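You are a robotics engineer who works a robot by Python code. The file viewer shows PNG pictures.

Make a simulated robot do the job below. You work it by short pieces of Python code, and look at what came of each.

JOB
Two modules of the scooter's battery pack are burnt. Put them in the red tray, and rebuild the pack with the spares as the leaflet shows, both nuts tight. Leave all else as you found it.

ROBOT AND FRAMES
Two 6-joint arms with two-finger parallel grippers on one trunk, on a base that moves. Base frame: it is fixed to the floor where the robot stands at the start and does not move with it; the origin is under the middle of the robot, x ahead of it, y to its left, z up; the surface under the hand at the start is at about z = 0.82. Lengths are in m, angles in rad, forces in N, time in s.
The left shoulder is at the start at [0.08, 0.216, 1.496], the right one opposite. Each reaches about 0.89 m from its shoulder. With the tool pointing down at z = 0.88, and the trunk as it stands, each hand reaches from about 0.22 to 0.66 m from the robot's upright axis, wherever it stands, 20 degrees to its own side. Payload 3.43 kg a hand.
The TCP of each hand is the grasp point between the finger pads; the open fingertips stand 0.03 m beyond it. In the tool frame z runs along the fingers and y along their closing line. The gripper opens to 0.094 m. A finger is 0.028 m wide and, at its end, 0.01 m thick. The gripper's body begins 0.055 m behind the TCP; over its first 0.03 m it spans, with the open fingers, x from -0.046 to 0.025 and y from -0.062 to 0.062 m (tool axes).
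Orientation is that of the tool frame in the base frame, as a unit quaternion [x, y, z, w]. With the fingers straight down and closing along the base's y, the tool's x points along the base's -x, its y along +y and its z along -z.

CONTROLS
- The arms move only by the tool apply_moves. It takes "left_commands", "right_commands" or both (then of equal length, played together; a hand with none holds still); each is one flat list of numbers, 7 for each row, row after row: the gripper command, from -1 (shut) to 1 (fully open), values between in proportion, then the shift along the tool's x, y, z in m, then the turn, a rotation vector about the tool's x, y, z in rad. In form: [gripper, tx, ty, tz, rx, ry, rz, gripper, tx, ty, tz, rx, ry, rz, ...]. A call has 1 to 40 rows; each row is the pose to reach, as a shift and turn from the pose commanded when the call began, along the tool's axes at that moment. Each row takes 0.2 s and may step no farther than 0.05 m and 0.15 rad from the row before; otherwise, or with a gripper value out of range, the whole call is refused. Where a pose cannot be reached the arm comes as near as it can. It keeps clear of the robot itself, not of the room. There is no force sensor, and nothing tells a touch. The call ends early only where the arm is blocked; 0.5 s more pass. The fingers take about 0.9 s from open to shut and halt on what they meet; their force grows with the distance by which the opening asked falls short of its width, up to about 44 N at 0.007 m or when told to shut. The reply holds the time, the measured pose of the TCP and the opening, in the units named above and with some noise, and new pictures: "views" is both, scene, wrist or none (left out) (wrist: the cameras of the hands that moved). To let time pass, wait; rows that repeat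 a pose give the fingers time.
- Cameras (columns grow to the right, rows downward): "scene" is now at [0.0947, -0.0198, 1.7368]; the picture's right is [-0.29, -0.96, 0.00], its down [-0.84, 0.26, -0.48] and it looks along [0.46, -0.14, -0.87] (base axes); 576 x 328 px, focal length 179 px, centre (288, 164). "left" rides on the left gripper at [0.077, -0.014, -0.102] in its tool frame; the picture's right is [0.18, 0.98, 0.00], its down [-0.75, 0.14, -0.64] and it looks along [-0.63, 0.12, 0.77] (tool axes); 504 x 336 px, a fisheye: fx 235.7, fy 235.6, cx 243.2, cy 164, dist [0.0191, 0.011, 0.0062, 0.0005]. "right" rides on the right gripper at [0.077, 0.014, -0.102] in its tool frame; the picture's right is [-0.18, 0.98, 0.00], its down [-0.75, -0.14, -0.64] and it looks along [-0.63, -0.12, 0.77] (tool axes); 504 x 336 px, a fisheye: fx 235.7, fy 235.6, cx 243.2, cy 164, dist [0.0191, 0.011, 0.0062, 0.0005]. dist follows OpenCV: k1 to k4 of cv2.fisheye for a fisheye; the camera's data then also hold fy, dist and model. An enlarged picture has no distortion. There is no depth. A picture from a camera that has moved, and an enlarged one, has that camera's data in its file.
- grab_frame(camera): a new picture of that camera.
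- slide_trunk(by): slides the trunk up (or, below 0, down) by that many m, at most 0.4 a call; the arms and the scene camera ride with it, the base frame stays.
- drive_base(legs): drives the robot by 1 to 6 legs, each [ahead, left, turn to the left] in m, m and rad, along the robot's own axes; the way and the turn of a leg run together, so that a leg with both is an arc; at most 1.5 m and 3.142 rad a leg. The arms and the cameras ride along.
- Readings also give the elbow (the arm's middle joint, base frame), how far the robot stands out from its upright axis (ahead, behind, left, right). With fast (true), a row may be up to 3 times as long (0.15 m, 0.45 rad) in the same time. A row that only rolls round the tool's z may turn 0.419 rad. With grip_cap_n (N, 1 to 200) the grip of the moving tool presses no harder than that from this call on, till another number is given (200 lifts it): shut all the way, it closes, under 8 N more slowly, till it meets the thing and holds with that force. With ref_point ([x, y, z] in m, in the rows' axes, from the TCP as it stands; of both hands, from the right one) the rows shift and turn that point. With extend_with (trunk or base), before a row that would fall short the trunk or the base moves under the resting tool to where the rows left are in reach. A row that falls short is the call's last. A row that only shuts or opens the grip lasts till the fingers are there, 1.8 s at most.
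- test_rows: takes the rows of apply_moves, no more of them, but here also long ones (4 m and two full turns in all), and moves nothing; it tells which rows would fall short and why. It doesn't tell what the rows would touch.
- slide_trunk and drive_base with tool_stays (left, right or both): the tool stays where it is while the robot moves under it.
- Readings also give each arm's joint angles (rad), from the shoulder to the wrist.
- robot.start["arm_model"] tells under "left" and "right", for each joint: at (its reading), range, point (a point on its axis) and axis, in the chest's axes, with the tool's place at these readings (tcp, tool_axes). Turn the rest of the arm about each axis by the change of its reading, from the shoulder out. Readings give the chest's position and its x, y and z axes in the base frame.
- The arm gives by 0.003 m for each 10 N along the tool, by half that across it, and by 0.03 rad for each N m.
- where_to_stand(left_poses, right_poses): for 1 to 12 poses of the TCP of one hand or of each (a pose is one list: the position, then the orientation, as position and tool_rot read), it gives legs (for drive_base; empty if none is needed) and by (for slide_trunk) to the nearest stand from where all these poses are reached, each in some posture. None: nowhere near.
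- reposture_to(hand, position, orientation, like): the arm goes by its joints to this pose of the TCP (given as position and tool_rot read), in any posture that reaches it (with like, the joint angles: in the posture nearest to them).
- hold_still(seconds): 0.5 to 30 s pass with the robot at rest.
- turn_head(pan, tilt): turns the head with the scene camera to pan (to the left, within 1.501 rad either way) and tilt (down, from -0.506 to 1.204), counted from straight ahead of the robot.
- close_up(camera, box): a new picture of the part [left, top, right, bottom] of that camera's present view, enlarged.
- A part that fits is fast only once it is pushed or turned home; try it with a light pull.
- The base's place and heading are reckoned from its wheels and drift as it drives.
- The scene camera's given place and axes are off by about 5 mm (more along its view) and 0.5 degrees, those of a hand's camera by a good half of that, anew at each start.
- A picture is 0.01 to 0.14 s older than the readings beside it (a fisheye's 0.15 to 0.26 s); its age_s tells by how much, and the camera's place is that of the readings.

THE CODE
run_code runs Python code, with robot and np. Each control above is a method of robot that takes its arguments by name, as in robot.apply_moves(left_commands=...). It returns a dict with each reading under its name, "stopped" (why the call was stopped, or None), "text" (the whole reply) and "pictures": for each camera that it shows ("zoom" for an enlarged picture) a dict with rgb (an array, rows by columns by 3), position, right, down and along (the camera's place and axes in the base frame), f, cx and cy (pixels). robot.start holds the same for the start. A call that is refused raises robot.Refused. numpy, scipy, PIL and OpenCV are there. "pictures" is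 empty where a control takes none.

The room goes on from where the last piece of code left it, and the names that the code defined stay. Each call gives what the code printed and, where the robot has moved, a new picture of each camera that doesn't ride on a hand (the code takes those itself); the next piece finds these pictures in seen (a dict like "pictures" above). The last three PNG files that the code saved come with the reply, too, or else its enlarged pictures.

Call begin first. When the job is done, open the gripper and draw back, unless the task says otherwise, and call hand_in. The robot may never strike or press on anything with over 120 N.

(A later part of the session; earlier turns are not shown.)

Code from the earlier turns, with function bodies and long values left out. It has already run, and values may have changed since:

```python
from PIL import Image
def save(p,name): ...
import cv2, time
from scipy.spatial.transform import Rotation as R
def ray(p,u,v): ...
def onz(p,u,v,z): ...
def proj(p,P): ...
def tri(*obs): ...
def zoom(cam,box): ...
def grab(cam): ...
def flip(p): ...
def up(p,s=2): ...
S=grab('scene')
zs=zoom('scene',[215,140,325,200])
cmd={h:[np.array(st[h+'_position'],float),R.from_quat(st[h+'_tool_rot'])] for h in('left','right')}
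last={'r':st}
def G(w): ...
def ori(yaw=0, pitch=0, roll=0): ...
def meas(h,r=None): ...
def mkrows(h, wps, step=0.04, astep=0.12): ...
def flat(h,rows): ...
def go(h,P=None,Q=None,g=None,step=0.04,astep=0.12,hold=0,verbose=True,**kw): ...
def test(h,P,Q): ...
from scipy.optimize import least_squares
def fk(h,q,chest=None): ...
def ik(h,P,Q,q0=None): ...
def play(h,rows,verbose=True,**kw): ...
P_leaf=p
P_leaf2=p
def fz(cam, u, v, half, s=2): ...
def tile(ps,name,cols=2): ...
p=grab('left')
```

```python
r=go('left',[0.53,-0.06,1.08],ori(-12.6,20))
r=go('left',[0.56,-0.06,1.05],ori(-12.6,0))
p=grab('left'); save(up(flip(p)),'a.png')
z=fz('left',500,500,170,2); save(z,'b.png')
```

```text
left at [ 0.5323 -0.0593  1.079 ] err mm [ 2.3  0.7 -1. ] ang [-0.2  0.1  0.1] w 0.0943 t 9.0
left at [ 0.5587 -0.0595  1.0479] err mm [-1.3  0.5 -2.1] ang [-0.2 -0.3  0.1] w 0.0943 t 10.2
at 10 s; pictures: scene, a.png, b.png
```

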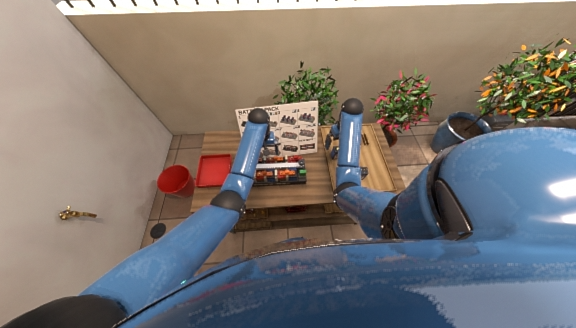

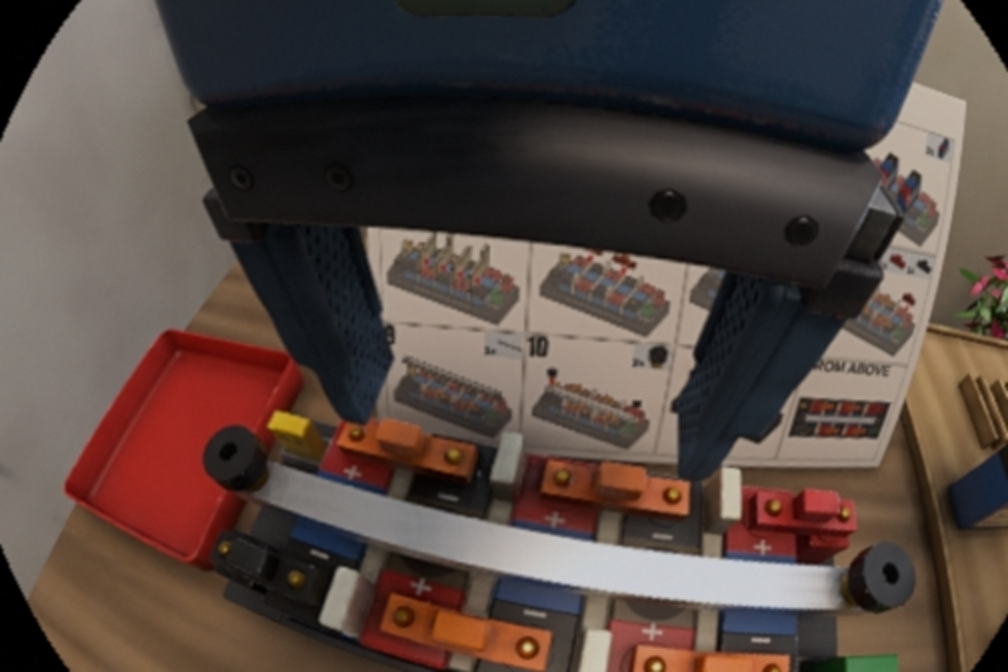

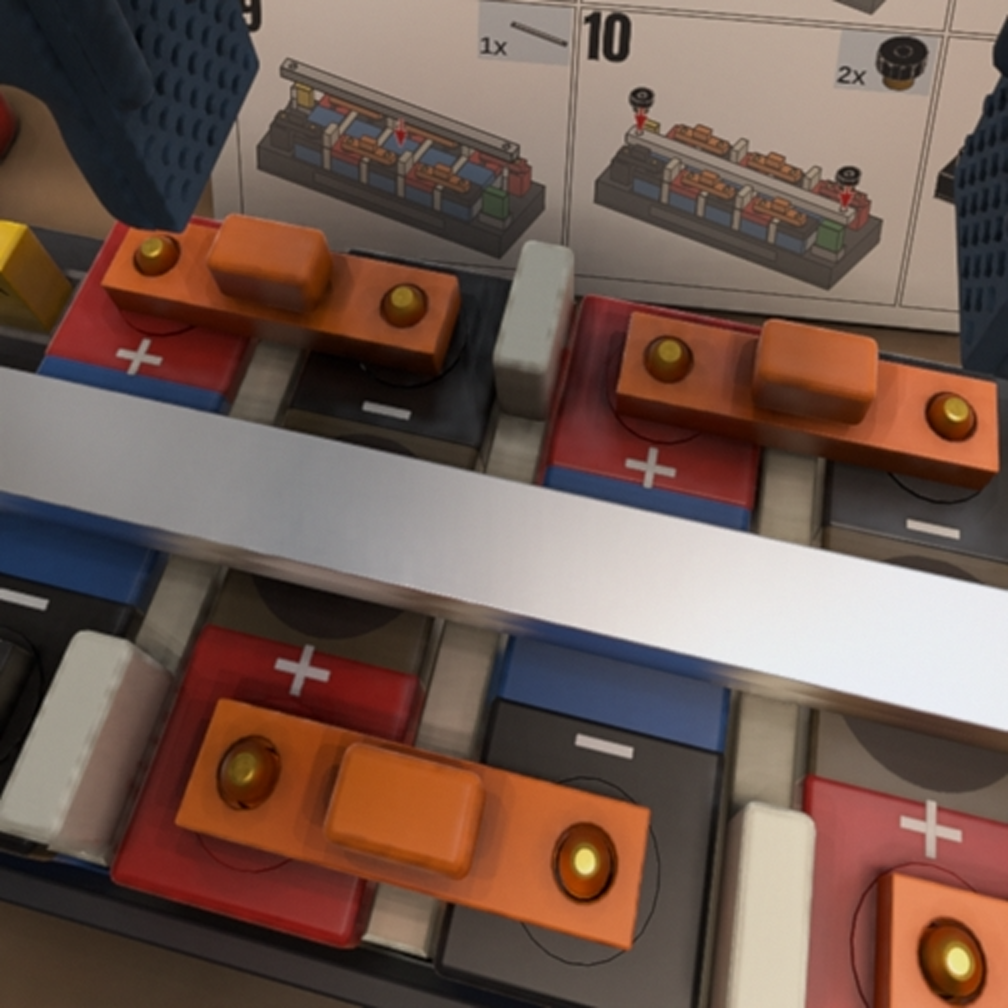

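```python
t0=time.time()
for i in range(5):
    rr=robot.grab_frame(camera='left'); p=rr['pictures']['left']; print(p['position'],p['along'],p['right'])
print(rr.keys(), time.time()-t0)
for i in range(6):
    rr=robot.hold_still(seconds=0.5); print(rr['left_position'],rr['left_tool_rot'],rr['left_joint angles'],rr['right_position'],rr['clock'],rr['robot x, y, heading'])
print(cmd['left'][0],cmd['left'][1].as_quat(), time.time()-t0)
```

```text
[ 0.4791 -0.0569  1.1493] [ 0.6453 -0.0215 -0.7636] [ 0.0322  0.9995 -0.001 ]
[ 0.4791 -0.0569  1.1493] [ 0.6453 -0.0215 -0.7636] [ 0.0322  0.9995 -0.001 ]
[ 0.4791 -0.0569  1.1493] [ 0.6453 -0.0215 -0.7636] [ 0.0322  0.9995 -0.001 ]
[ 0.4791 -0.0569  1.1493] [ 0.6453 -0.0215 -0.7636] [ 0.0322  0.9995 -0.001 ]
[ 0.4791 -0.0569  1.1493] [ 0.6453 -0.0215 -0.7636] [ 0.0322  0.9995 -0.001 ]
dict_keys(['stopped', 'text', 'taken', 'pictures']) 6.73470401763916
[0.5592, -0.0598, 1.0479] [0.109, 0.994, 0.001, 0.001] [-0.522, 0.597, 0.0, 1.208, -0.002, -1.801, 0.304] [0.501, -0.3958, 1.0552] 10.7 [0.0005, -0.0013, -0.002]
[0.559, -0.0597, 1.0479] [0.109, 0.994, 0.001, 0.002] [-0.522, 0.595, 0.0, 1.208, -0.002, -1.801, 0.304] [0.5008, -0.3957, 1.0553] 11.2 [0.0005, -0.0013, -0.002]
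[0.5588, -0.0597, 1.048] [0.109, 0.994, 0.001, 0.002] [-0.522, 0.595, 0.0, 1.208, -0.002, -1.801, 0.304] [0.5007, -0.3957, 1.0554] 11.7 [0.0005, -0.0013, -0.002]
[0.5589, -0.0597, 1.048] [0.109, 0.994, 0.001, 0.002] [-0.522, 0.595, 0.0, 1.208, -0.002, -1.801, 0.304] [0.5007, -0.3957, 1.0554] 12.2 [0.0005, -0.0013, -0.002]
[0.5589, -0.0597, 1.048] [0.109, 0.994, 0.001, 0.002] [-0.522, 0.595, 0.0, 1.208, -0.002, -1.801, 0.304] [0.5008, -0.3957, 1.0553] 12.7 [0.0005, -0.0013, -0.002]
[0.5589, -0.0597, 1.048] [0.109, 0.994, 0.001, 0.002] [-0.522, 0.595, 0.0, 1.208, -0.002, -1.801, 0.304] [0.5008, -0.3957, 1.0554] 13.2 [0.0005, -0.0013, -0.002]
[ 0.56 -0.06  1.05] [ 0.1097  0.994   0.     -0.    ] 9.516913414001465
at 13 s; pictures: scene
```

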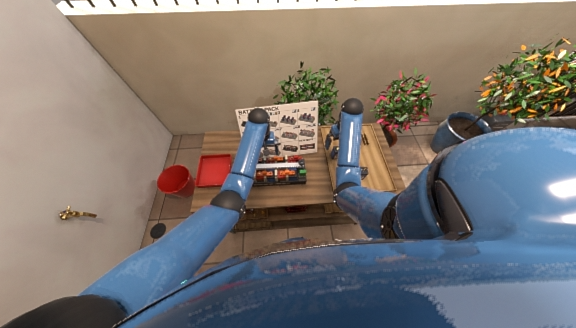

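```python
A=up(flip(P_leaf));B=up(flip(P_leaf2));C=up(flip(p))
print('nutL',tri((B,97,612),(C,229,452)))
print('nutR',tri((up(zs),906,240),(C,890,571)))
print('leafTR',tri((A,742,527),(C,965,100),(S,318.5,99.5)))
print('leafTL',tri((A,297,461),(S,235,109.5)))
print('leafBR',tri((C,878,466),(up(zs),1070,143)))
print('stud back 2',tri((C,456,453),(B,303,663),(up(zs),468,213)))
print('redtray',tri((C,168,331),(B,48,532)))
```

```text
nutL (array([0.5732, 0.0869, 0.9585]), [0.0012, 0.0012])
nutR (array([ 0.4932, -0.2113,  0.9766]), [0.0018, 0.0018])
leafTR (array([ 0.7481, -0.389 ,  1.091 ]), [0.007, 0.0049, 0.0059])
leafTL (array([0.8203, 0.035 , 1.0815]), [0.0018, 0.0018])
leafBR (array([ 0.5888, -0.3495,  0.8533]), [0.0007, 0.0007])
stud back 2 (array([ 0.601 , -0.02  ,  0.9136]), [0.0055, 0.0031, 0.0038])
redtray (array([0.7791, 0.3262, 0.8292]), [0.0025, 0.0025])
at 13 s; pictures: none, as the robot has not moved
```

```python
def nom(h):
    return None
CAL={'left':[],'right':[]}
boxes=[[60,0,210,150],[170,0,320,150],[280,0,430,150]]
def calview(h):
    rr=robot.hold_still(seconds=0.5); last['r']=rr
    raw=grab(h)
    CAL[h].append(dict(raw=raw,z=[zoom(h,b) for b in boxes],tcp=meas(h),cmd=(cmd[h][0].copy(),cmd[h][1]),q=rr[h+'_joint angles']))
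poses=[([0.56,-0.06,1.05],ori(-12.6)),([0.53,0.02,1.05],ori(-55,10)),([0.58,0.06,1.07],ori(-85,12)),([0.50,0.03,1.08],ori(-30,20,-25)),([0.50,-0.05,1.10],ori(-12,32)),([0.44,-0.02,1.03],ori(-12,10)),([0.52,-0.10,1.08],ori(0,22,20)),([0.53,-0.10,1.05],ori(25,10)),([0.57,-0.10,1.06],ori(60,10))]
for P,Q in poses: print(ik('left',np.array(P),Q))
```

```text
(array([-0.5212,  0.6094,  0.    ,  1.1868,  0.0001, -1.7964,  0.3013]), 6.792247775727352e-09, 0.21069225626456034)
(array([-0.3702,  0.337 ,  0.    ,  1.621 ,  0.0997, -1.8115, -0.5588]), 8.984749991776083e-11, 0.1955912141426126)
(array([-0.2252,  0.4829,  0.    ,  1.4511,  0.2081, -1.8629, -1.1911]), 2.266895428200648e-08, 0.1442081249090421)
(array([-0.1991,  0.2004,  0.    ,  1.8255,  0.5181, -1.7692, -0.0753]), 8.618272176680716e-14, 0.23791557250493)
(array([-0.6584,  0.1916,  0.    ,  1.9021, -0.232 , -1.581 ,  0.3855]), 1.6465968391607945e-15, 0.42608433726690964)
(array([-0.6115,  0.1538,  0.    ,  1.8129, -0.0698, -1.8056,  0.3803]), 6.729567091704146e-10, 0.20156641296860123)
(array([-0.8077,  0.5249,  0.    ,  1.343 , -0.5269, -1.7997,  0.5991]), 2.843380197174507e-09, 0.20738841617815473)
(array([-0.6691,  0.542 ,  0.    ,  1.2929, -0.1583, -1.754 ,  1.0702]), 1.4671575697120973e-11, 0.25317126440480586)
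(array([-0.6326,  0.7261,  0.    ,  0.9987, -0.1759, -1.7417,  1.6513]), 5.3797287808561716e-09, 0.26539427565758844)
at 13 s; pictures: none, as the robot has not moved
```

```python
t0=time.time()
for P,Q in poses:
    go('left',P,Q); calview('left')
print(time.time()-t0)
ims=[flip(c['raw']) for c in CAL['left']]
tile(ims,'a.png',3)
```

```text
left at [ 0.5589 -0.0597  1.048 ] err mm [-1.1  0.3 -2. ] ang [ 0.1 -0.2  0.1] w 0.0943 t 13.5
left at [0.529  0.0206 1.0494] err mm [-1.   0.6 -0.6] ang [ 0.1 -0.2 -0.4] w 0.0943 t 15.9
left at [0.5803 0.0621 1.0676] err mm [ 0.3  2.1 -2.4] ang [-0.1 -0.   0.1] w 0.0943 t 17.9
left at [0.4998 0.0303 1.0808] err mm [-0.2  0.3  0.8] ang [ 0.  -0.1  0.2] w 0.0943 t 20.9
left at [ 0.4986 -0.0502  1.0981] err mm [-1.4 -0.2 -1.9] ang [-0.  0.  0.] w 0.0943 t 23.0
left at [ 0.4395 -0.0189  1.0292] err mm [-0.5  1.1 -0.8] ang [-0.1 -0.1  0.1] w 0.0943 t 24.7
left at [ 0.5208 -0.0995  1.0815] err mm [0.8 0.5 1.5] ang [-0.  -0.2 -0. ] w 0.0943 t 26.6
left at [ 0.5292 -0.099   1.0496] err mm [-0.8  1.  -0.4] ang [-0.2 -0.1 -0.1] w 0.0943 t 28.6
left at [ 0.571  -0.1005  1.0572] err mm [ 1.  -0.5 -2.8] ang [-0.1  0.  -0.2] w 0.0943 t 30.9
67.64319157600403
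at 31 s; pictures: scene, a.png
```

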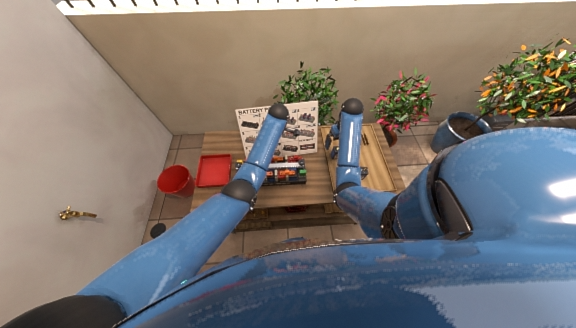

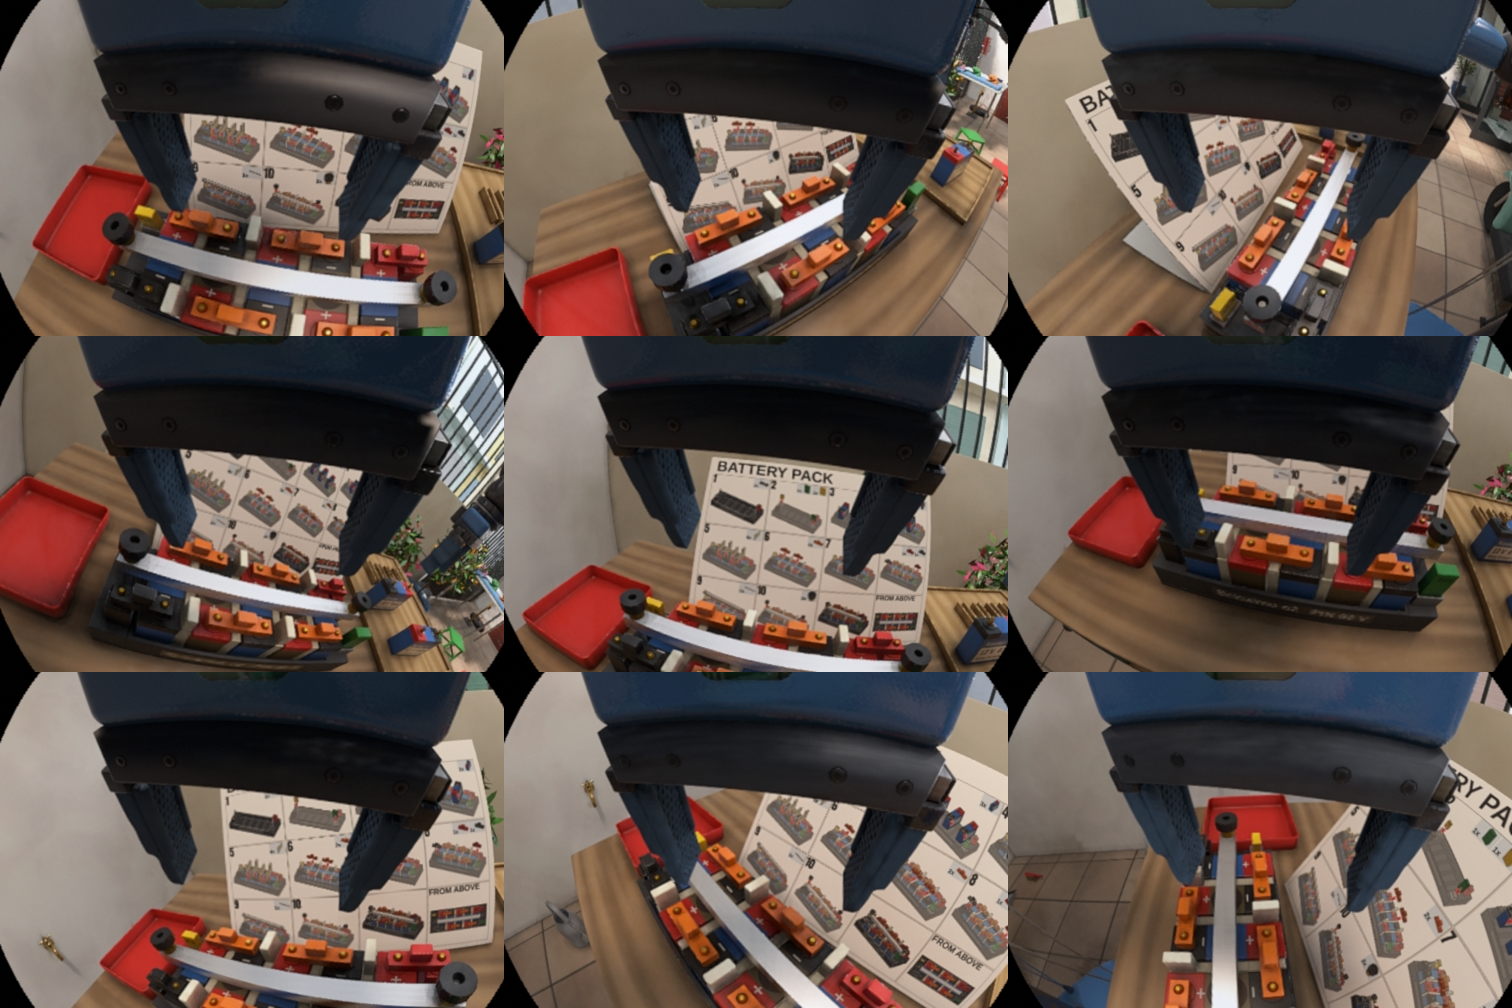

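```python
go('left',[0.52,0.05,1.05],ori(0,5))
go('left',[0.47,0.28,1.03],ori(0,0))
posesR=[([0.50,-0.40,1.05],ori(-12.6,5)),([0.50,-0.22,1.05],ori(20,10)),([0.52,-0.17,1.06],ori(60,12)),([0.50,-0.18,1.08],ori(5,20,25)),([0.50,-0.12,1.10],ori(-12,32)),([0.54,-0.12,1.05],ori(-12,0)),([0.44,-0.12,1.03],ori(-12,10)),([0.52,-0.06,1.08],ori(-25,22,-20)),([0.54,-0.06,1.05],ori(-50,10)),([0.57,-0.03,1.06],ori(-85,10))]
for P,Q in posesR: print(ik('right',np.array(P),Q)[1:])
```

```text
left at [0.5209 0.0519 1.0485] err mm [ 0.9  1.9 -1.5] ang [-0.1 -0.3 -0. ] w 0.0943 t 33.7
left at [0.4677 0.2786 1.0283] err mm [-2.3 -1.4 -1.7] ang [-0.1 -0.3 -0.1] w 0.0943 t 35.5
(1.506224450001669e-10, 0.10131152027641477)
(1.3894373061504147e-10, 0.13300048727241953)
(2.015991891791448e-09, 0.08830832993458526)
(9.828426746002537e-09, 0.2472678842790832)
(5.193824458788591e-09, 0.35912215197943964)
(2.4511264127144256e-08, 0.05039764521497703)
(6.039428739408728e-11, 0.1619624558331738)
(4.739446242106332e-13, 0.03158699836872314)
(6.231499994366358e-11, 0.12193382833472866)
(2.867565588622018e-09, 0.09012376407438971)
at 36 s; pictures: scene
```

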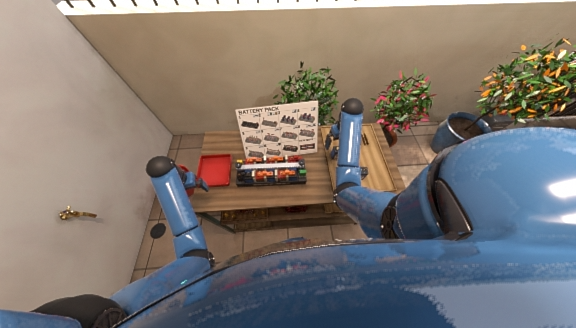

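```python
for P,Q in posesR:
    go('right',P,Q); calview('right')
ims=[flip(c['raw']) for c in CAL['right']]
tile(ims[:9],'a.png',3)
```

```text
right at [ 0.5007 -0.4003  1.0522] err mm [ 0.7 -0.3  2.2] ang [0.1 0.  0.1] w 0.0942 t 36.3
right at [ 0.5016 -0.2216  1.0524] err mm [ 1.6 -1.6  2.4] ang [-0.1 -0.  -0.4] w 0.0942 t 38.4
right at [ 0.5205 -0.169   1.0617] err mm [0.5 1.  1.7] ang [-0.1  0.1  0.1] w 0.0942 t 40.7
right at [ 0.4992 -0.1787  1.082 ] err mm [-0.8  1.3  2. ] ang [ 0.2  0.3 -0.1] w 0.0942 t 43.7
right at [ 0.5009 -0.1204  1.1004] err mm [ 0.9 -0.4  0.4] ang [-0.   0.1  0. ] w 0.0942 t 45.7
right at [ 0.5381 -0.1203  1.0515] err mm [-1.9 -0.3  1.5] ang [ 0.1 -0.   0.2] w 0.0942 t 47.8
right at [ 0.4398 -0.1187  1.032 ] err mm [-0.2  1.3  2. ] ang [-0.1 -0.1  0.1] w 0.0942 t 49.4
right at [ 0.5214 -0.0585  1.0788] err mm [ 1.4  1.5 -1.2] ang [-0.1  0.1  0.1] w 0.0942 t 51.3
right at [ 0.5406 -0.0607  1.0508] err mm [ 0.6 -0.7  0.8] ang [ 0.1  0.  -0.2] w 0.0942 t 53.5
right at [ 0.5722 -0.0302  1.0596] err mm [ 2.2 -0.2 -0.4] ang [ 0.2  0.2 -0.1] w 0.0942 t 55.5
at 56 s; pictures: scene, a.png
```

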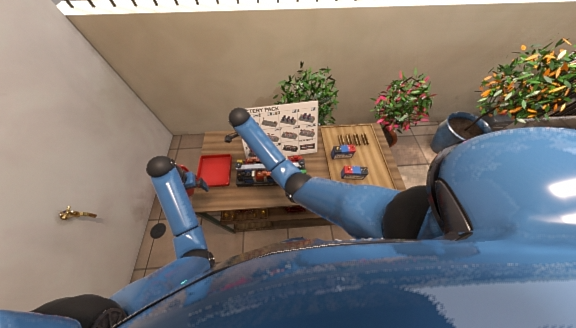

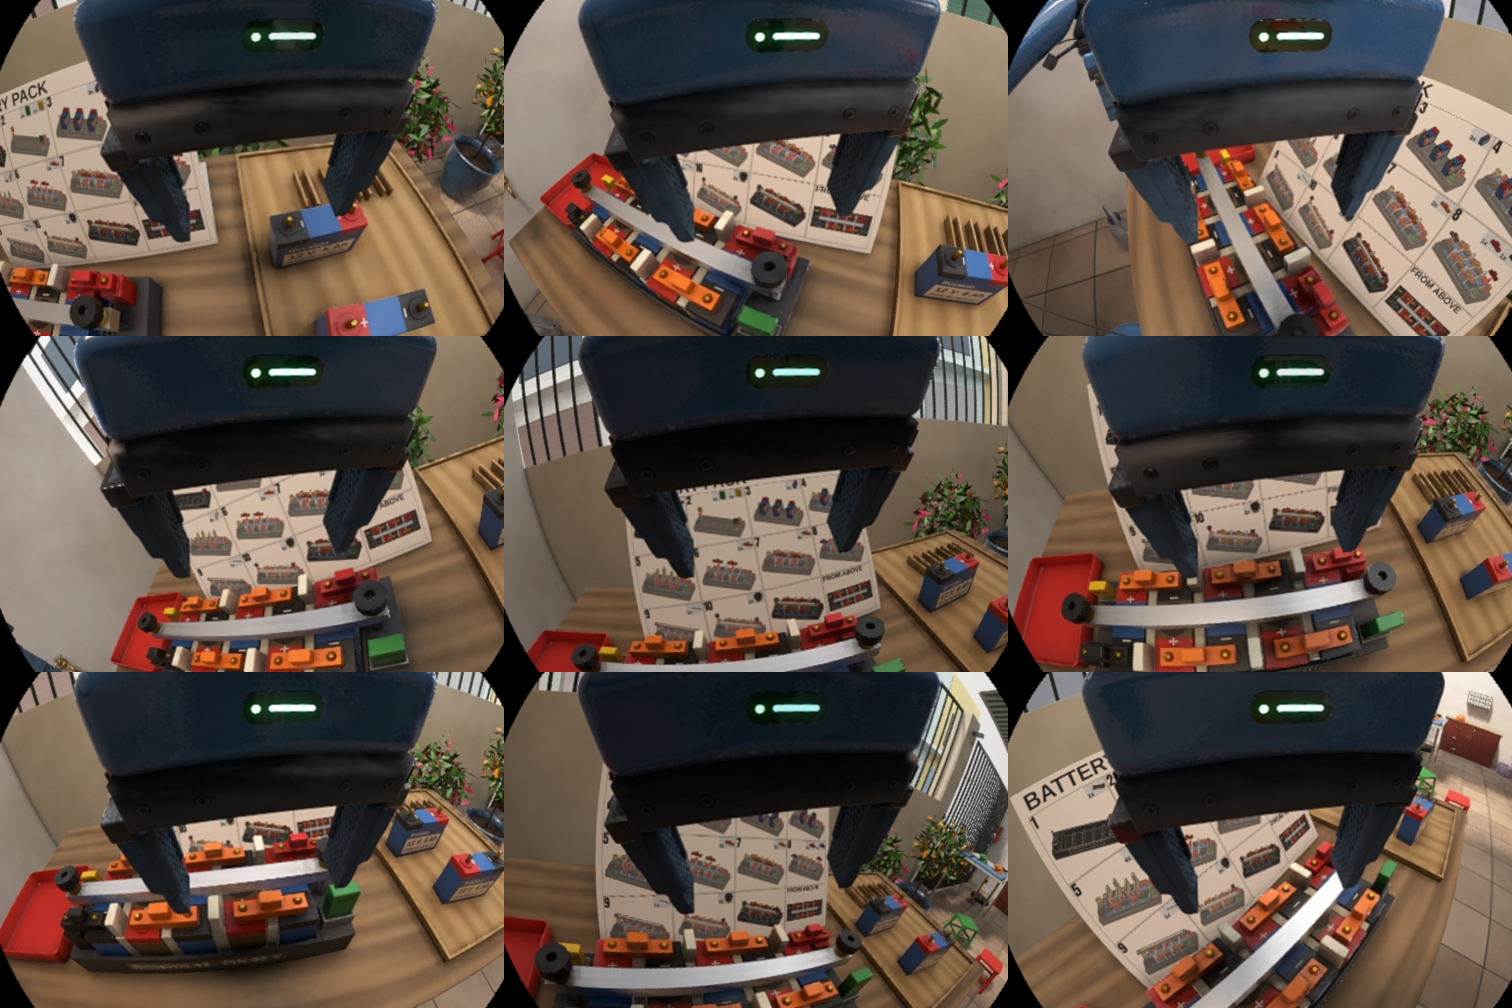

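```python
import pickle
pickle.dump(CAL,open('cal.pkl','wb'))
sift=cv2.SIFT_create(nfeatures=1500,contrastThreshold=0.02)
def camR(p):
    M=np.array([p['right'],p['down'],p['along']],float).T; U,_,Vt=np.linalg.svd(M); return U@Vt
V=[]
for h in('left','right'):
    for c in CAL[h]:
        ds=[];rs=[]
        for z in c['z']:
            g=cv2.cvtColor(z['rgb'],cv2.COLOR_RGB2GRAY)
            k,d=sift.detectAndCompute(g,None)
            if d is None: continue
            uv=np.array([x.pt for x in k]); sz=np.array([x.size for x in k])
            ok=sz<14
            rr=np.c_[(uv[:,0]-z['cx'])/z['f'],(uv[:,1]-z['cy'])/z['f'],np.ones(len(uv))]; rr/=np.linalg.norm(rr,axis=1)[:,None]
            d=np.sqrt(d/d.sum(1,keepdims=True))
            ds.append(d[ok]);rs.append(rr[ok])
        V.append(dict(h=h,o=np.array(c['raw']['position']),R=camR(c['raw']),d=np.vstack(ds).astype(np.float32),r=np.vstack(rs),c=c))
print([len(v['r']) for v in V],[z['f'] for z in CAL['left'][0]['z']])
def closest(o1,d1,o2,d2):
    n=np.cross(d1,d2); nn=np.linalg.norm(n,axis=1); b=o2-o1
    t1=np.einsum('ij,ij->i',np.cross(b,d2),n)/nn**2; t2=np.einsum('ij,ij->i',np.cross(b,d1),n)/nn**2
    return np.einsum('ij,ij->i',np.broadcast_to(b,n.shape),n)/nn,t1,t2
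M=[]
bf=cv2.BFMatcher()
for i in range(len(V)):
    for j in range(i+1,len(V)):
        m=bf.knnMatch(V[i]['d'],V[j]['d'],k=2)
        m=[(a.queryIdx,a.trainIdx) for a,b in m if a.distance<0.72*b.distance]
        if len(m)<5: continue
        m=np.array(m); r1=V[i]['r'][m[:,0]]; r2=V[j]['r'][m[:,1]]
        d1=r1@V[i]['R'].T; d2=r2@V[j]['R'].T
        e,t1,t2=closest(V[i]['o'],d1,V[j]['o'],d2); X=V[i]['o']+d1*t1[:,None]
        ok=(abs(e)<0.008)&(t1>0.15)&(t2>0.15)&(t1<0.7)&(X[:,2]>0.78)&(np.linalg.norm(r1-r2,axis=1)>0.02)
        if ok.sum()>=5: M.append((i,j,r1[ok],r2[ok]))
print(len(M),sum(len(m[2]) for m in M))
```

```text
[2020, 1530, 1577, 2983, 3042, 959, 2638, 2518, 2533, 1711, 2038, 2437, 2275, 3360, 1966, 1316, 3775, 2258, 2298] [487.9, 633.4, 478.6]
145 14285
at 56 s; pictures: none, as the robot has not moved
```

```python
from scipy.sparse import lil_matrix
rng=np.random.default_rng(0)
MM=[]
for i,j,r1,r2 in M:
    s=rng.permutation(len(r1))[:80]; MM.append((i,j,r1[s],r2[s]))
I=np.concatenate([[m[0]]*len(m[2]) for m in MM]);J=np.concatenate([[m[1]]*len(m[2]) for m in MM])
R1=np.vstack([m[2] for m in MM]);R2=np.vstack([m[3] for m in MM])
HI=np.array([0 if v['h']=='left' else 1 for v in V]); O0=np.array([v['o'] for v in V]); RR0=np.array([v['R'] for v in V]); n=len(V)
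def poses_of(x):
    D=x[:12].reshape(2,6); E=x[12:].reshape(-1,6) if len(x)>12 else np.zeros((n,6))
    Rd=R.from_rotvec(D[HI,3:]).as_matrix(); Re=R.from_rotvec(E[:,3:]).as_matrix()
    return O0+np.einsum('nij,nj->ni',RR0,D[HI,:3])+E[:,:3],Re@RR0@Rd
def epi(x):
    O,Rm=poses_of(x); d1=np.einsum('nij,nj->ni',Rm[I],R1); d2=np.einsum('nij,nj->ni',Rm[J],R2)
    b=O[J]-O[I]; b/=np.linalg.norm(b,axis=1)[:,None]
    n1=np.cross(b,d1); n2=np.cross(b,d2)
    return np.einsum('ij,ij->i',n1,d2)/np.sqrt((n1**2).sum(1)+(n2**2).sum(1))
def res(x,sp=0.0005,sa=0.001):
    e=epi(x)/0.0008; e=np.sign(e)*np.sqrt(np.log1p(e**2))*0.35
    D=x[:12].reshape(2,6); o=[e,(D[:,:3]/0.004).ravel(),(D[:,3:]/0.008).ravel()]
    if len(x)>12:
        E=x[12:].reshape(-1,6); o+=[(E[:,:3]/sp).ravel(),(E[:,3:]/sa).ravel()]
    return np.concatenate(o)
print('raw med',np.median(abs(epi(np.zeros(12)))))
s0=least_squares(lambda x:np.r_[epi(x)/0.002],np.zeros(12),loss='soft_l1',x_scale=0.001)
s1=least_squares(res,s0.x,x_scale=0.001); print(s1.x.reshape(2,6)*1000,np.median(abs(epi(s1.x))))
s2=least_squares(res,np.r_[s1.x,np.zeros(6*n)],x_scale=0.001,max_nfev=40); print(s2.x[:12].reshape(2,6)*1000,np.median(abs(epi(s2.x))))
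print(np.round(s2.x[12:].reshape(-1,6)*1000,1))
cov=np.linalg.inv(s2.jac.T@s2.jac); print(np.sqrt(np.diag(cov))[:12]*1000)
```

```text
raw med 0.0035647735527547563
[[ 1.6994 -1.9941  5.9299  1.2837 -0.9621 -0.8907]
 [ 2.7559  4.8821 -4.9227  7.9572 -6.5374 -5.7547]] 0.0012222887757534432
[[ 0.8745 -1.8493  7.6355  5.6499  2.3361 -0.0254]
 [ 0.3121  3.6782 -3.654   6.5193 -0.3565 -5.2815]] 0.00024145104690974576
[[ 0.6  0.6  0.2  0.5 -0.4  0.2]
 [-0.1 -0.1  0.1 -0.1 -0.1 -0.4]
 [-0.3  0.3  0.3  0.3  0.2 -0.4]
 [ 1.   0.2  0.1  0.1 -0.5  1.8]
 [ 0.  -0.8 -0.6 -0.7  0.5 -0.5]
 [-0.9  0.1 -0.5  0.3  1.1 -0.4]
 [ 0.6  0.2  0.8 -0.  -1.2  0.1]
 [ 0.1 -0.7 -0.1 -0.2 -0.  -1. ]
 [-0.5 -0.5 -0.2 -0.8  0.4  0.3]
 [-0.  -0.2  0.2 -0.2 -0.3 -0.2]
 [ 0.2 -0.1 -0.8 -0.   0.5 -0.5]
 [ 0.3  0.9 -0.2  0.1  0.   1.6]
 [-0.3  0.5  0.1  0.7  0.1  0.6]
 [-0.8 -0.1 -0.2  1.2  0.8 -1.7]
 [-0.2  0.5  0.3  0.5 -0.1  0.3]
 [ 0.9 -0.4  0.3 -0.6 -1.  -0. ]
 [-1.3 -0.2  0.5 -1.5  0.8  0.3]
 [ 0.2  0.3 -0.2 -0.5 -0.2  0.4]
 [ 0.2 -0.4  0.   0.3 -0.3 -0.7]]
[0.4212 0.5436 0.5992 0.8671 1.2476 1.0412 0.4048 0.5436 0.5992 0.8367
 1.2002 0.9945]
at 56 s; pictures: none, as the robot has not moved
```

```python
# nominal camera in tool frame
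NOM={}
for h in('left','right'):
    ts=[];rs=[]
    for v in V:
        if v['h']!=h: continue
        P,Q=v['c']['tcp']; ts.append(Q.inv().apply(v['o']-P)); rs.append((Q.inv()*R.from_matrix(v['R'])).as_quat())
    NOM[h]=(np.mean(ts,0),R.from_quat(rs).mean()); print(h,NOM[h][0],np.std(ts,0),NOM[h][1].as_matrix())
O_read,R_read=O0.copy(),RR0.copy()
O_cmd=np.array([v['c']['cmd'][0]+v['c']['cmd'][1].apply(NOM[v['h']][0]) for v in V]); R_cmd=np.array([(v['c']['cmd'][1]*NOM[v['h']][1]).as_matrix() for v in V])
for a in(0,0.5,1):
    O0=O_read*(1-a)+O_cmd*a; RR0=np.array([(R.from_matrix(x)*R.from_rotvec(a*(R.from_matrix(x).inv()*R.from_matrix(y)).as_rotvec())).as_matrix() for x,y in zip(R_read,R_cmd)])
    s=least_squares(res,s2.x,x_scale=0.001,max_nfev=40); E=s.x[12:].reshape(-1,6)*1000
    print(a,s.cost,s.x[:12].reshape(2,6)*1000,E.std(0))
O0,RR0=O_read,R_read
```

```text
left [ 0.0777 -0.0141 -0.102 ] [0.0011 0.0007 0.0007] [[ 0.184  -0.7537 -0.6309]
 [ 0.9829  0.1411  0.1181]
 [-0.     -0.6419  0.7668]]
right [ 0.0777  0.0149 -0.1006] [0.0008 0.0006 0.0009] [[-0.1843 -0.7538 -0.6308]
 [ 0.9829 -0.1414 -0.1182]
 [-0.0001 -0.6418  0.7669]]
0 366.44456270343886 [[ 0.8745 -1.8493  7.6354  5.6499  2.3362 -0.0255]
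 [ 0.3121  3.6783 -3.6541  6.5193 -0.3564 -5.2816]] [0.5784 0.4388 0.3647 0.593  0.5636 0.7949]
0.5 359.4563989652974 [[ 0.7159 -2.3404  7.4462  4.2765  1.9344 -0.1682]
 [ 0.2397  4.3174 -4.037   6.4629  0.1523 -5.3114]] [0.4347 0.4164 0.3721 0.5601 0.6239 0.8462]
1 405.826052611393 [[ 0.6324 -2.8593  7.2225  2.8065  1.3675 -0.4808]
 [ 0.0999  4.9795 -4.4314  6.4428  0.8184 -5.3389]] [0.5586 0.5629 0.6188 0.7292 0.9671 1.2049]
at 56 s; pictures: none, as the robot has not moved
```

```python
O_tcp=np.array([v['c']['tcp'][0]+v['c']['tcp'][1].apply(NOM[v['h']][0]) for v in V]); R_tcp=np.array([(v['c']['tcp'][1]*NOM[v['h']][1]).as_matrix() for v in V])
O0,RR0=O_tcp,R_tcp
s=least_squares(res,s2.x,x_scale=0.001,max_nfev=40); E=s.x[12:].reshape(-1,6)*1000
print('tcp',s.cost,s.x[:12].reshape(2,6)*1000,E.std(0))
O0,RR0=O_read,R_read
for k,v in enumerate(V):
    P,Q=v['c']['tcp']; Pc,Qc=v['c']['cmd']
    Pcam=v['o']-(R.from_matrix(v['R'])*NOM[v['h']][1].inv()).apply([0.077,-0.014 if v['h']=='left' else 0.014,-0.102])
    Pf=fk(v['h'],v['c']['q'])[0]
    print(v['h'],'tcp-cmd',np.round((P-Pc)*1000,1),'cam-cmd',np.round((Pcam-Pc)*1000,1),'fk-cmd',np.round((Pf-Pc)*1000,1),'rot cam-tcp',np.round((R.from_matrix(v['R'])*NOM[v['h']][1].inv()*Q.inv()).as_rotvec()*1000,1))
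```

```text
tcp 349.2540174364946 [[ 1.0646 -1.0275  8.0603  6.5327 -0.1299  0.679 ]
 [ 0.9456  3.738  -3.5495  5.3516 -3.1418 -4.1961]] [0.3057 0.2988 0.4177 0.6206 0.4396 0.5696]
left tcp-cmd [-1.1  0.3 -2. ] cam-cmd [-1.8 -0.2 -2.2] fk-cmd [-0.3  0.8 -1.9] rot cam-tcp [-1.9  0.8  1.3]
left tcp-cmd [-1.4  0.6 -0.2] cam-cmd [-2.3  1.5 -0.9] fk-cmd [-0.4  0.6  0.1] rot cam-tcp [-0.8  1.1  2. ]
left tcp-cmd [ 0.4  2.2 -2.6] cam-cmd [-0.4  2.4 -2.8] fk-cmd [ 1.   1.2 -2. ] rot cam-tcp [ 0.1 -2.5  1.3]
left tcp-cmd [0.2 0.4 0.5] cam-cmd [-1.9  1.5 -1. ] fk-cmd [ 1.2  1.3 -0.8] rot cam-tcp [-1.5 -1.2 -3.7]
left tcp-cmd [-1.6 -0.3 -2.1] cam-cmd [-1.7  1.  -0.8] fk-cmd [-0.1  0.3 -1.6] rot cam-tcp [ 1.3 -0.9  1.2]
left tcp-cmd [-0.1  1.1 -0.8] cam-cmd [-0.9  0.9 -0.1] fk-cmd [1.4 1.4 0. ] rot cam-tcp [-0.1 -2.6 -1. ]
left tcp-cmd [0.9 0.4 1.6] cam-cmd [-0.4  0.4 -0.4] fk-cmd [1.9 0.7 1.4] rot cam-tcp [-0.6  0.7 -0.2]
left tcp-cmd [-0.7  0.8 -0.8] cam-cmd [-0.5  1.2 -0.8] fk-cmd [ 0.9  0.9 -0.4] rot cam-tcp [-1.8  2.1  1.2]
left tcp-cmd [ 1.  -0.6 -3. ] cam-cmd [ 1.4 -0.2 -2. ] fk-cmd [ 0.5 -0.5 -2.1] rot cam-tcp [ 1.   1.3 -0.6]
right tcp-cmd [ 0.8 -0.1  1.9] cam-cmd [ 1.   0.2 -1.1] fk-cmd [1.7 0.6 1.9] rot cam-tcp [-0.9 -3.3  1.5]
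right tcp-cmd [ 1.6 -1.3  2.6] cam-cmd [ 0.  -0.8  2.6] fk-cmd [ 1.4 -1.2  2.7] rot cam-tcp [-1.3  0.7  2.6]
right tcp-cmd [0.7 1.  1.7] cam-cmd [-0.2  0.7  0.4] fk-cmd [1.9 1.6 2.1] rot cam-tcp [ 0.   0.3 -2.4]
right tcp-cmd [-0.6  1.4  1.9] cam-cmd [-0.1  1.6 -0. ] fk-cmd [0.6 1.2 1.6] rot cam-tcp [-1.1  1.2 -1.9]
right tcp-cmd [ 0.6 -0.2  0.4] cam-cmd [ 1.8  1.  -0.6] fk-cmd [1.  0.5 0.2] rot cam-tcp [0.6 0.4 1.9]
right tcp-cmd [-0.3 -0.9 -0.1] cam-cmd [-0.6  0.2 -0.7] fk-cmd [ 0.2 -0.   1.5] rot cam-tcp [ 1.5  0.4 -1. ]
right tcp-cmd [-0.1  1.3  1.6] cam-cmd [-1.5  2.8 -1. ] fk-cmd [0.8 1.7 0.6] rot cam-tcp [ 1.   1.6 -1.3]
right tcp-cmd [ 1.7  1.8 -1.4] cam-cmd [ 3.4  2.6 -2.7] fk-cmd [ 2.5  1.2 -0.7] rot cam-tcp [-1.1 -0.9 -2.2]
right tcp-cmd [ 0.9 -0.6  0.6] cam-cmd [ 1.5  0.9 -1.4] fk-cmd [2.  0.3 0.1] rot cam-tcp [1.6 0.9 1.2]
right tcp-cmd [1.  1.  0.2] cam-cmd [ 1.8  2.3 -1.6] fk-cmd [2.9 0.8 0.6] rot cam-tcp [-2.5  0.   1.9]
at 56 s; pictures: none, as the robot has not moved
```

```python
O0,RR0=O_tcp,R_tcp
sT=least_squares(lambda x:res(x,0.0004,0.0007),s.x,x_scale=0.001,max_nfev=40)
D=sT.x[:12].reshape(2,6); print(D*1000)
CAM={h:(NOM[h][0]+NOM[h][1].apply(D[k,:3]),NOM[h][1]*R.from_rotvec(D[k,3:])) for k,h in enumerate(('left','right'))}
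for h in CAM: print(h,CAM[h][0])
Ov,Rv=poses_of(sT.x)
def setpose(p,o,Rm):
    q=dict(p); q['position']=np.array(o); q['right'],q['down'],q['along']=Rm[:,0].copy(),Rm[:,1].copy(),Rm[:,2].copy(); return q
for k,v in enumerate(V):
    v['zc']=[setpose(z,Ov[k],Rv[k]) for z in v['c']['z']]; v['rawc']=setpose(v['c']['raw'],Ov[k],Rv[k])
def campose(h,tcp=None):
    P,Q=tcp or meas(h); return P+Q.apply(CAM[h][0]),(Q*CAM[h][1]).as_matrix()
def still(t=0.5):
    last['r']=robot.hold_still(seconds=t); return last['r']
def cgrab(h):
    p=setpose(grab(h),*campose(h)); p['tcp']=meas(h); return p
RAW={h:dict(f=235.7,fy=235.6,cx=243.2,cy=164.0,dist=np.array([0.0191,0.011,0.0062,0.0005]),model='fisheye') for h in('left','right')}
def look(h,P,half=45,s=2):
    # enlarged picture aimed at world point P; flipped and scaled
    p=setpose(RAW[h],*campose(h)); u,v=proj(p,P)
    u=np.clip(u,half,504-half); v=np.clip(v,half,336-half)
    z=setpose(zoom(h,[u-half,v-half,u+half,v+half]),*campose(h)); z=up(flip(z),s); z['tcp']=meas(h); return z
def draw(p,pts=(),segs=(),col=(0,255,0),im=None):
    im=p['rgb'].copy() if im is None else im
    for P in pts:
        u,v=proj(p,P)
        if abs(u)<1e4 and abs(v)<1e4: cv2.drawMarker(im,(int(round(u)),int(round(v))),col,cv2.MARKER_CROSS,9,1)
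    for sg in segs:
        uv=np.array([proj(p,P) for P in sg])
        if np.all(np.abs(uv)<2e4): cv2.polylines(im,[np.round(uv*16).astype(np.int32)],False,col,1,cv2.LINE_AA,4)
    q=dict(p); q['rgb']=im; return q
def T(h,v): 
    P,Q=meas(h); return P+Q.apply(v)
still()
out=[]
for h in('left','right'):
    for sy in(-1,1):
        z=look(h,T(h,[0,sy*0.047,0.015]),45,1.5)
        y=sy*0.0471
        z=draw(z,[T(h,[0,y,0.03]),T(h,[0,y,0])],[[T(h,[-0.014,y,-0.02]),T(h,[-0.014,y,0.03]),T(h,[0.014,y,0.03]),T(h,[0.014,y,-0.02])]])
        out.append(z)
tile(out,'a.png',2)
```

```text
[[ 1.1245 -1.0309  8.1616  6.6337 -0.3216  0.7627]
 [ 1.08    3.6856 -3.5102  5.3003 -3.5023 -4.1645]]
left [ 0.0735 -0.0122 -0.0951]
right [ 0.0769  0.0159 -0.1056]
at 57 s; pictures: scene, a.png
```

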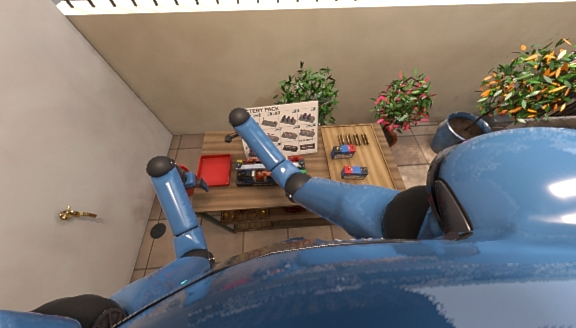

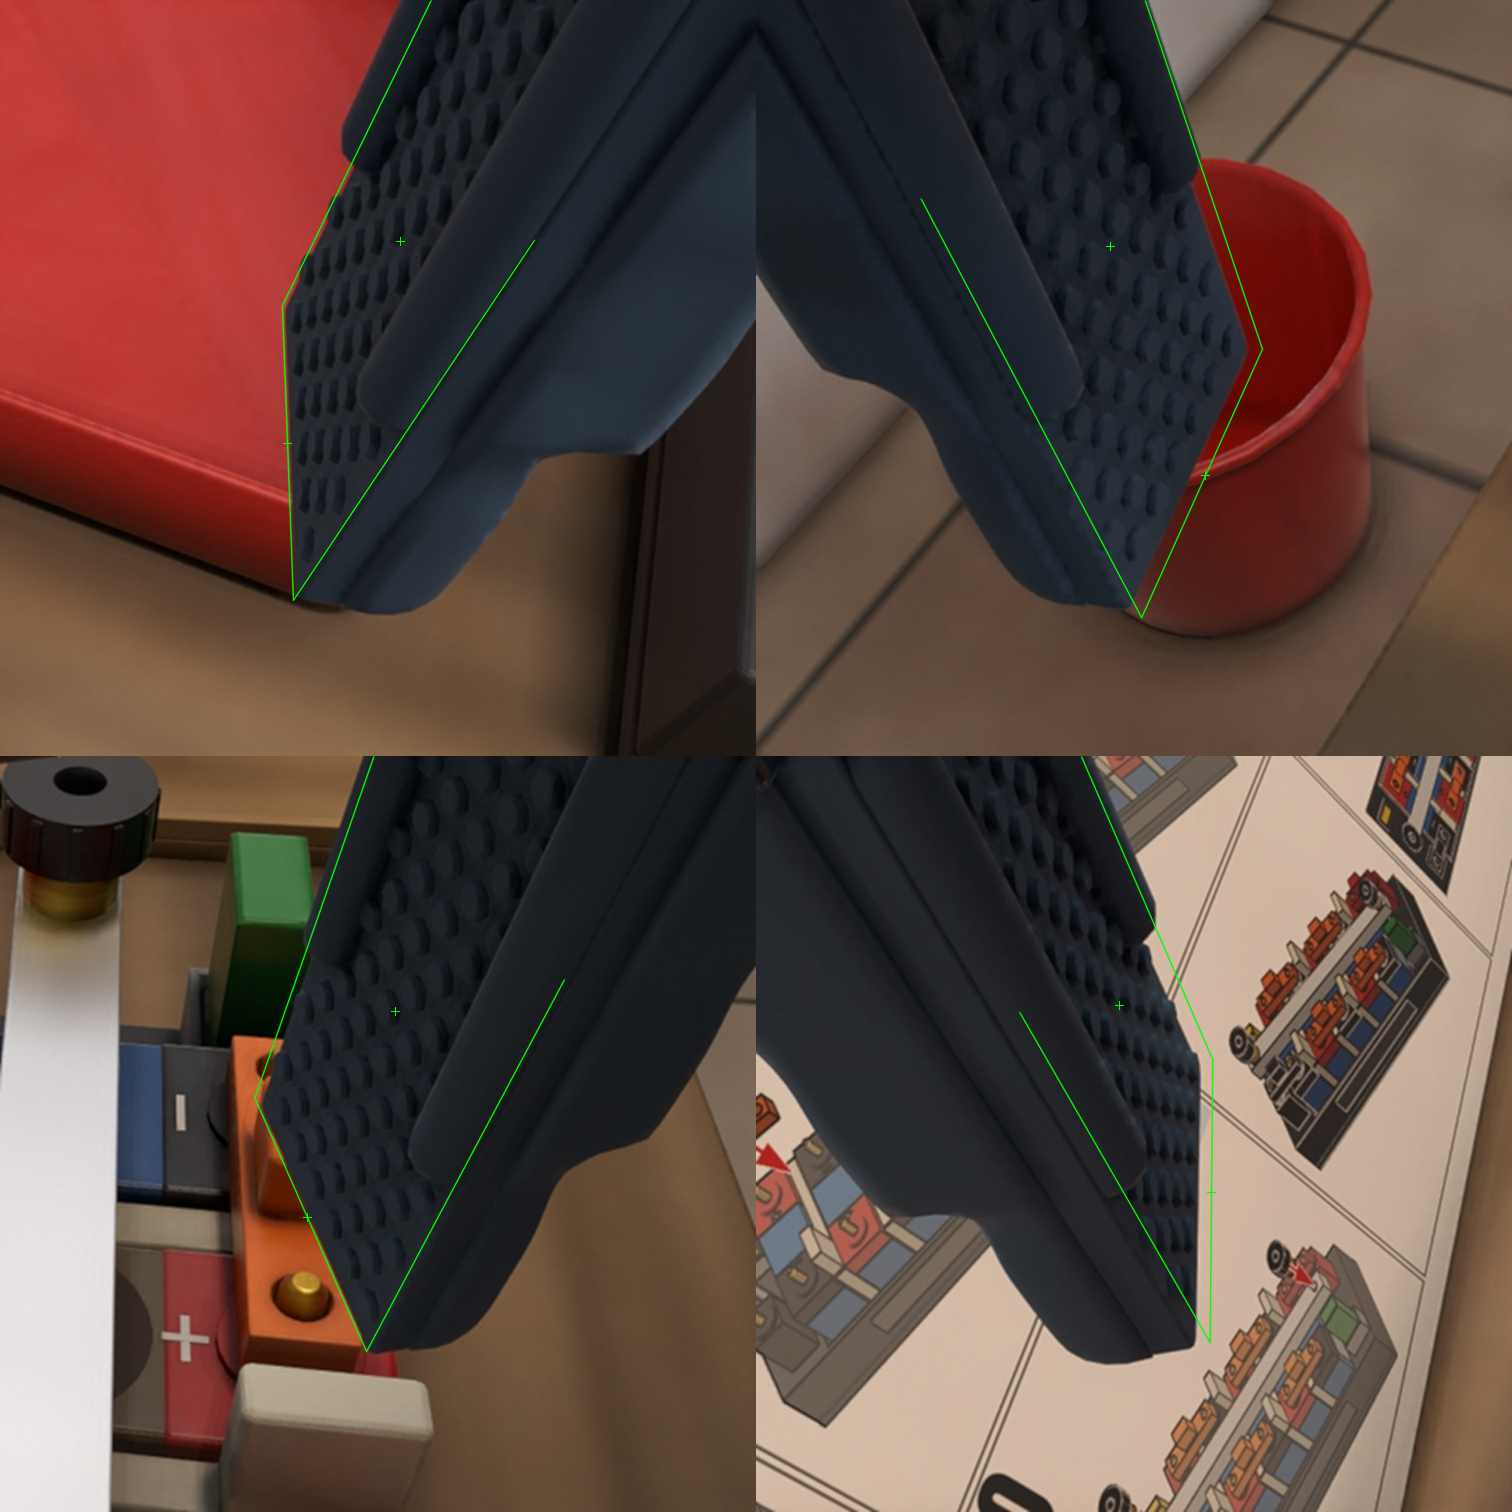

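```python
PSI=np.radians(-12.6); ORG=np.array([0.53,-0.06,0.0])
def W(x,y,z):
    c,s=np.cos(PSI),np.sin(PSI); return np.array([ORG[0]+c*x-s*y,ORG[1]+s*x+c*y,z])
def Wi(P):
    c,s=np.cos(PSI),np.sin(PSI); d=np.array(P)-ORG; return np.array([c*d[0]+s*d[1],-s*d[0]+c*d[1],P[2]])
def projN(p,Ps):
    q=Ps-np.array(p['position']); c=np.stack([q@p['right'],q@p['down'],q@p['along']],-1)
    if p.get('model')=='fisheye':
        r=np.hypot(c[...,0],c[...,1])+1e-12; t=np.arctan2(r,c[...,2]); k=p['dist']
        td=t*(1+k[0]*t**2+k[1]*t**4+k[2]*t**6+k[3]*t**8)
        return p['cx']+p['f']*td*c[...,0]/r,p['cy']+p['fy']*td*c[...,1]/r
    zz=np.where(c[...,2]>1e-6,c[...,2],1e-6)
    return p['cx']+p['f']*c[...,0]/zz,p['cy']+p.get('fy',p['f'])*c[...,1]/zz
def ortho(ps,z,xr,yr,res=0.00025,grid=0.01,gain=1.0):
    # picture: up = +x (pack frame), left = +y
    if isinstance(ps,dict): ps=[ps]
    xs=np.arange(xr[1],xr[0],-res); ys=np.arange(yr[1],yr[0],-res); X,Y=np.meshgrid(xs,ys,indexing='ij')
    c,s=np.cos(PSI),np.sin(PSI); Ps=np.stack([ORG[0]+c*X-s*Y,ORG[1]+s*X+c*Y,0*X+z],-1)
    im=np.zeros(X.shape+(3,),np.uint8)
    for p in ps:
        u,v=projN(p,Ps); h,w=p['rgb'].shape[:2]; ok=(u>=0)&(u<=w-1)&(v>=0)&(v<=h-1)
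        o=cv2.remap(p['rgb'],np.clip(u,-9,9e3).astype(np.float32),np.clip(v,-9,9e3).astype(np.float32),cv2.INTER_CUBIC); im[ok]=o[ok]
    if gain!=1: im=(255*(im/255.)**(1/gain)).astype(np.uint8)
    if grid:
        for x in np.arange(np.ceil(xr[0]/grid),np.floor(xr[1]/grid)+1)*grid:
            r_=int(round((xr[1]-x)/res)); cv2.line(im,(0,r_),(8,r_),(0,255,0),1); cv2.putText(im,'%d'%round(x*1000),(9,r_+4),0,0.35,(0,255,0),1)
            for y in np.arange(np.ceil(yr[0]/grid),np.floor(yr[1]/grid)+1)*grid:
                c_=int(round((yr[1]-y)/res)); cv2.circle(im,(c_,r_),1,(0,255,0),-1)
        for y in np.arange(np.ceil(yr[0]/grid),np.floor(yr[1]/grid)+1)*grid:
            c_=int(round((yr[1]-y)/res)); cv2.line(im,(c_,0),(c_,8),(0,255,0),1); cv2.putText(im,'%d'%round(y*1000),(c_-12,20),0,0.35,(0,255,0),1)
    return dict(rgb=im,z=z,xr=xr,yr=yr,res=res,src=ps[-1])
def oray(o,u,v):
    P=W(o['xr'][1]-v*o['res'],o['yr'][1]-u*o['res'],o['z']); c=np.array(o['src']['position']); d=P-c; return c,d/np.linalg.norm(d)
def otri(*obs):
    A=np.zeros((3,3));b=np.zeros(3);rs=[]
    for o_,u,v in obs:
        o,d=oray(o_,u,v) if 'xr' in o_ else ray(o_,u,v);Mx=np.eye(3)-np.outer(d,d);A+=Mx;b+=Mx@o;rs.append((o,Mx))
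    X=np.linalg.solve(A,b)
    return np.round(Wi(X)*1000,1),[round(float(np.linalg.norm(Mx@(X-o)))*1000,1) for o,Mx in rs]
def vw(k): return [V[k]['rawc']]+V[k]['zc']
oA=ortho(vw(0),0.94,(-0.08,0.08),(-0.19,0.19)); oB=ortho(vw(14),0.94,(-0.08,0.08),(-0.19,0.19))
tile([oA,oB],'a.png',1)
```

```text
at 57 s; pictures: a.png
```

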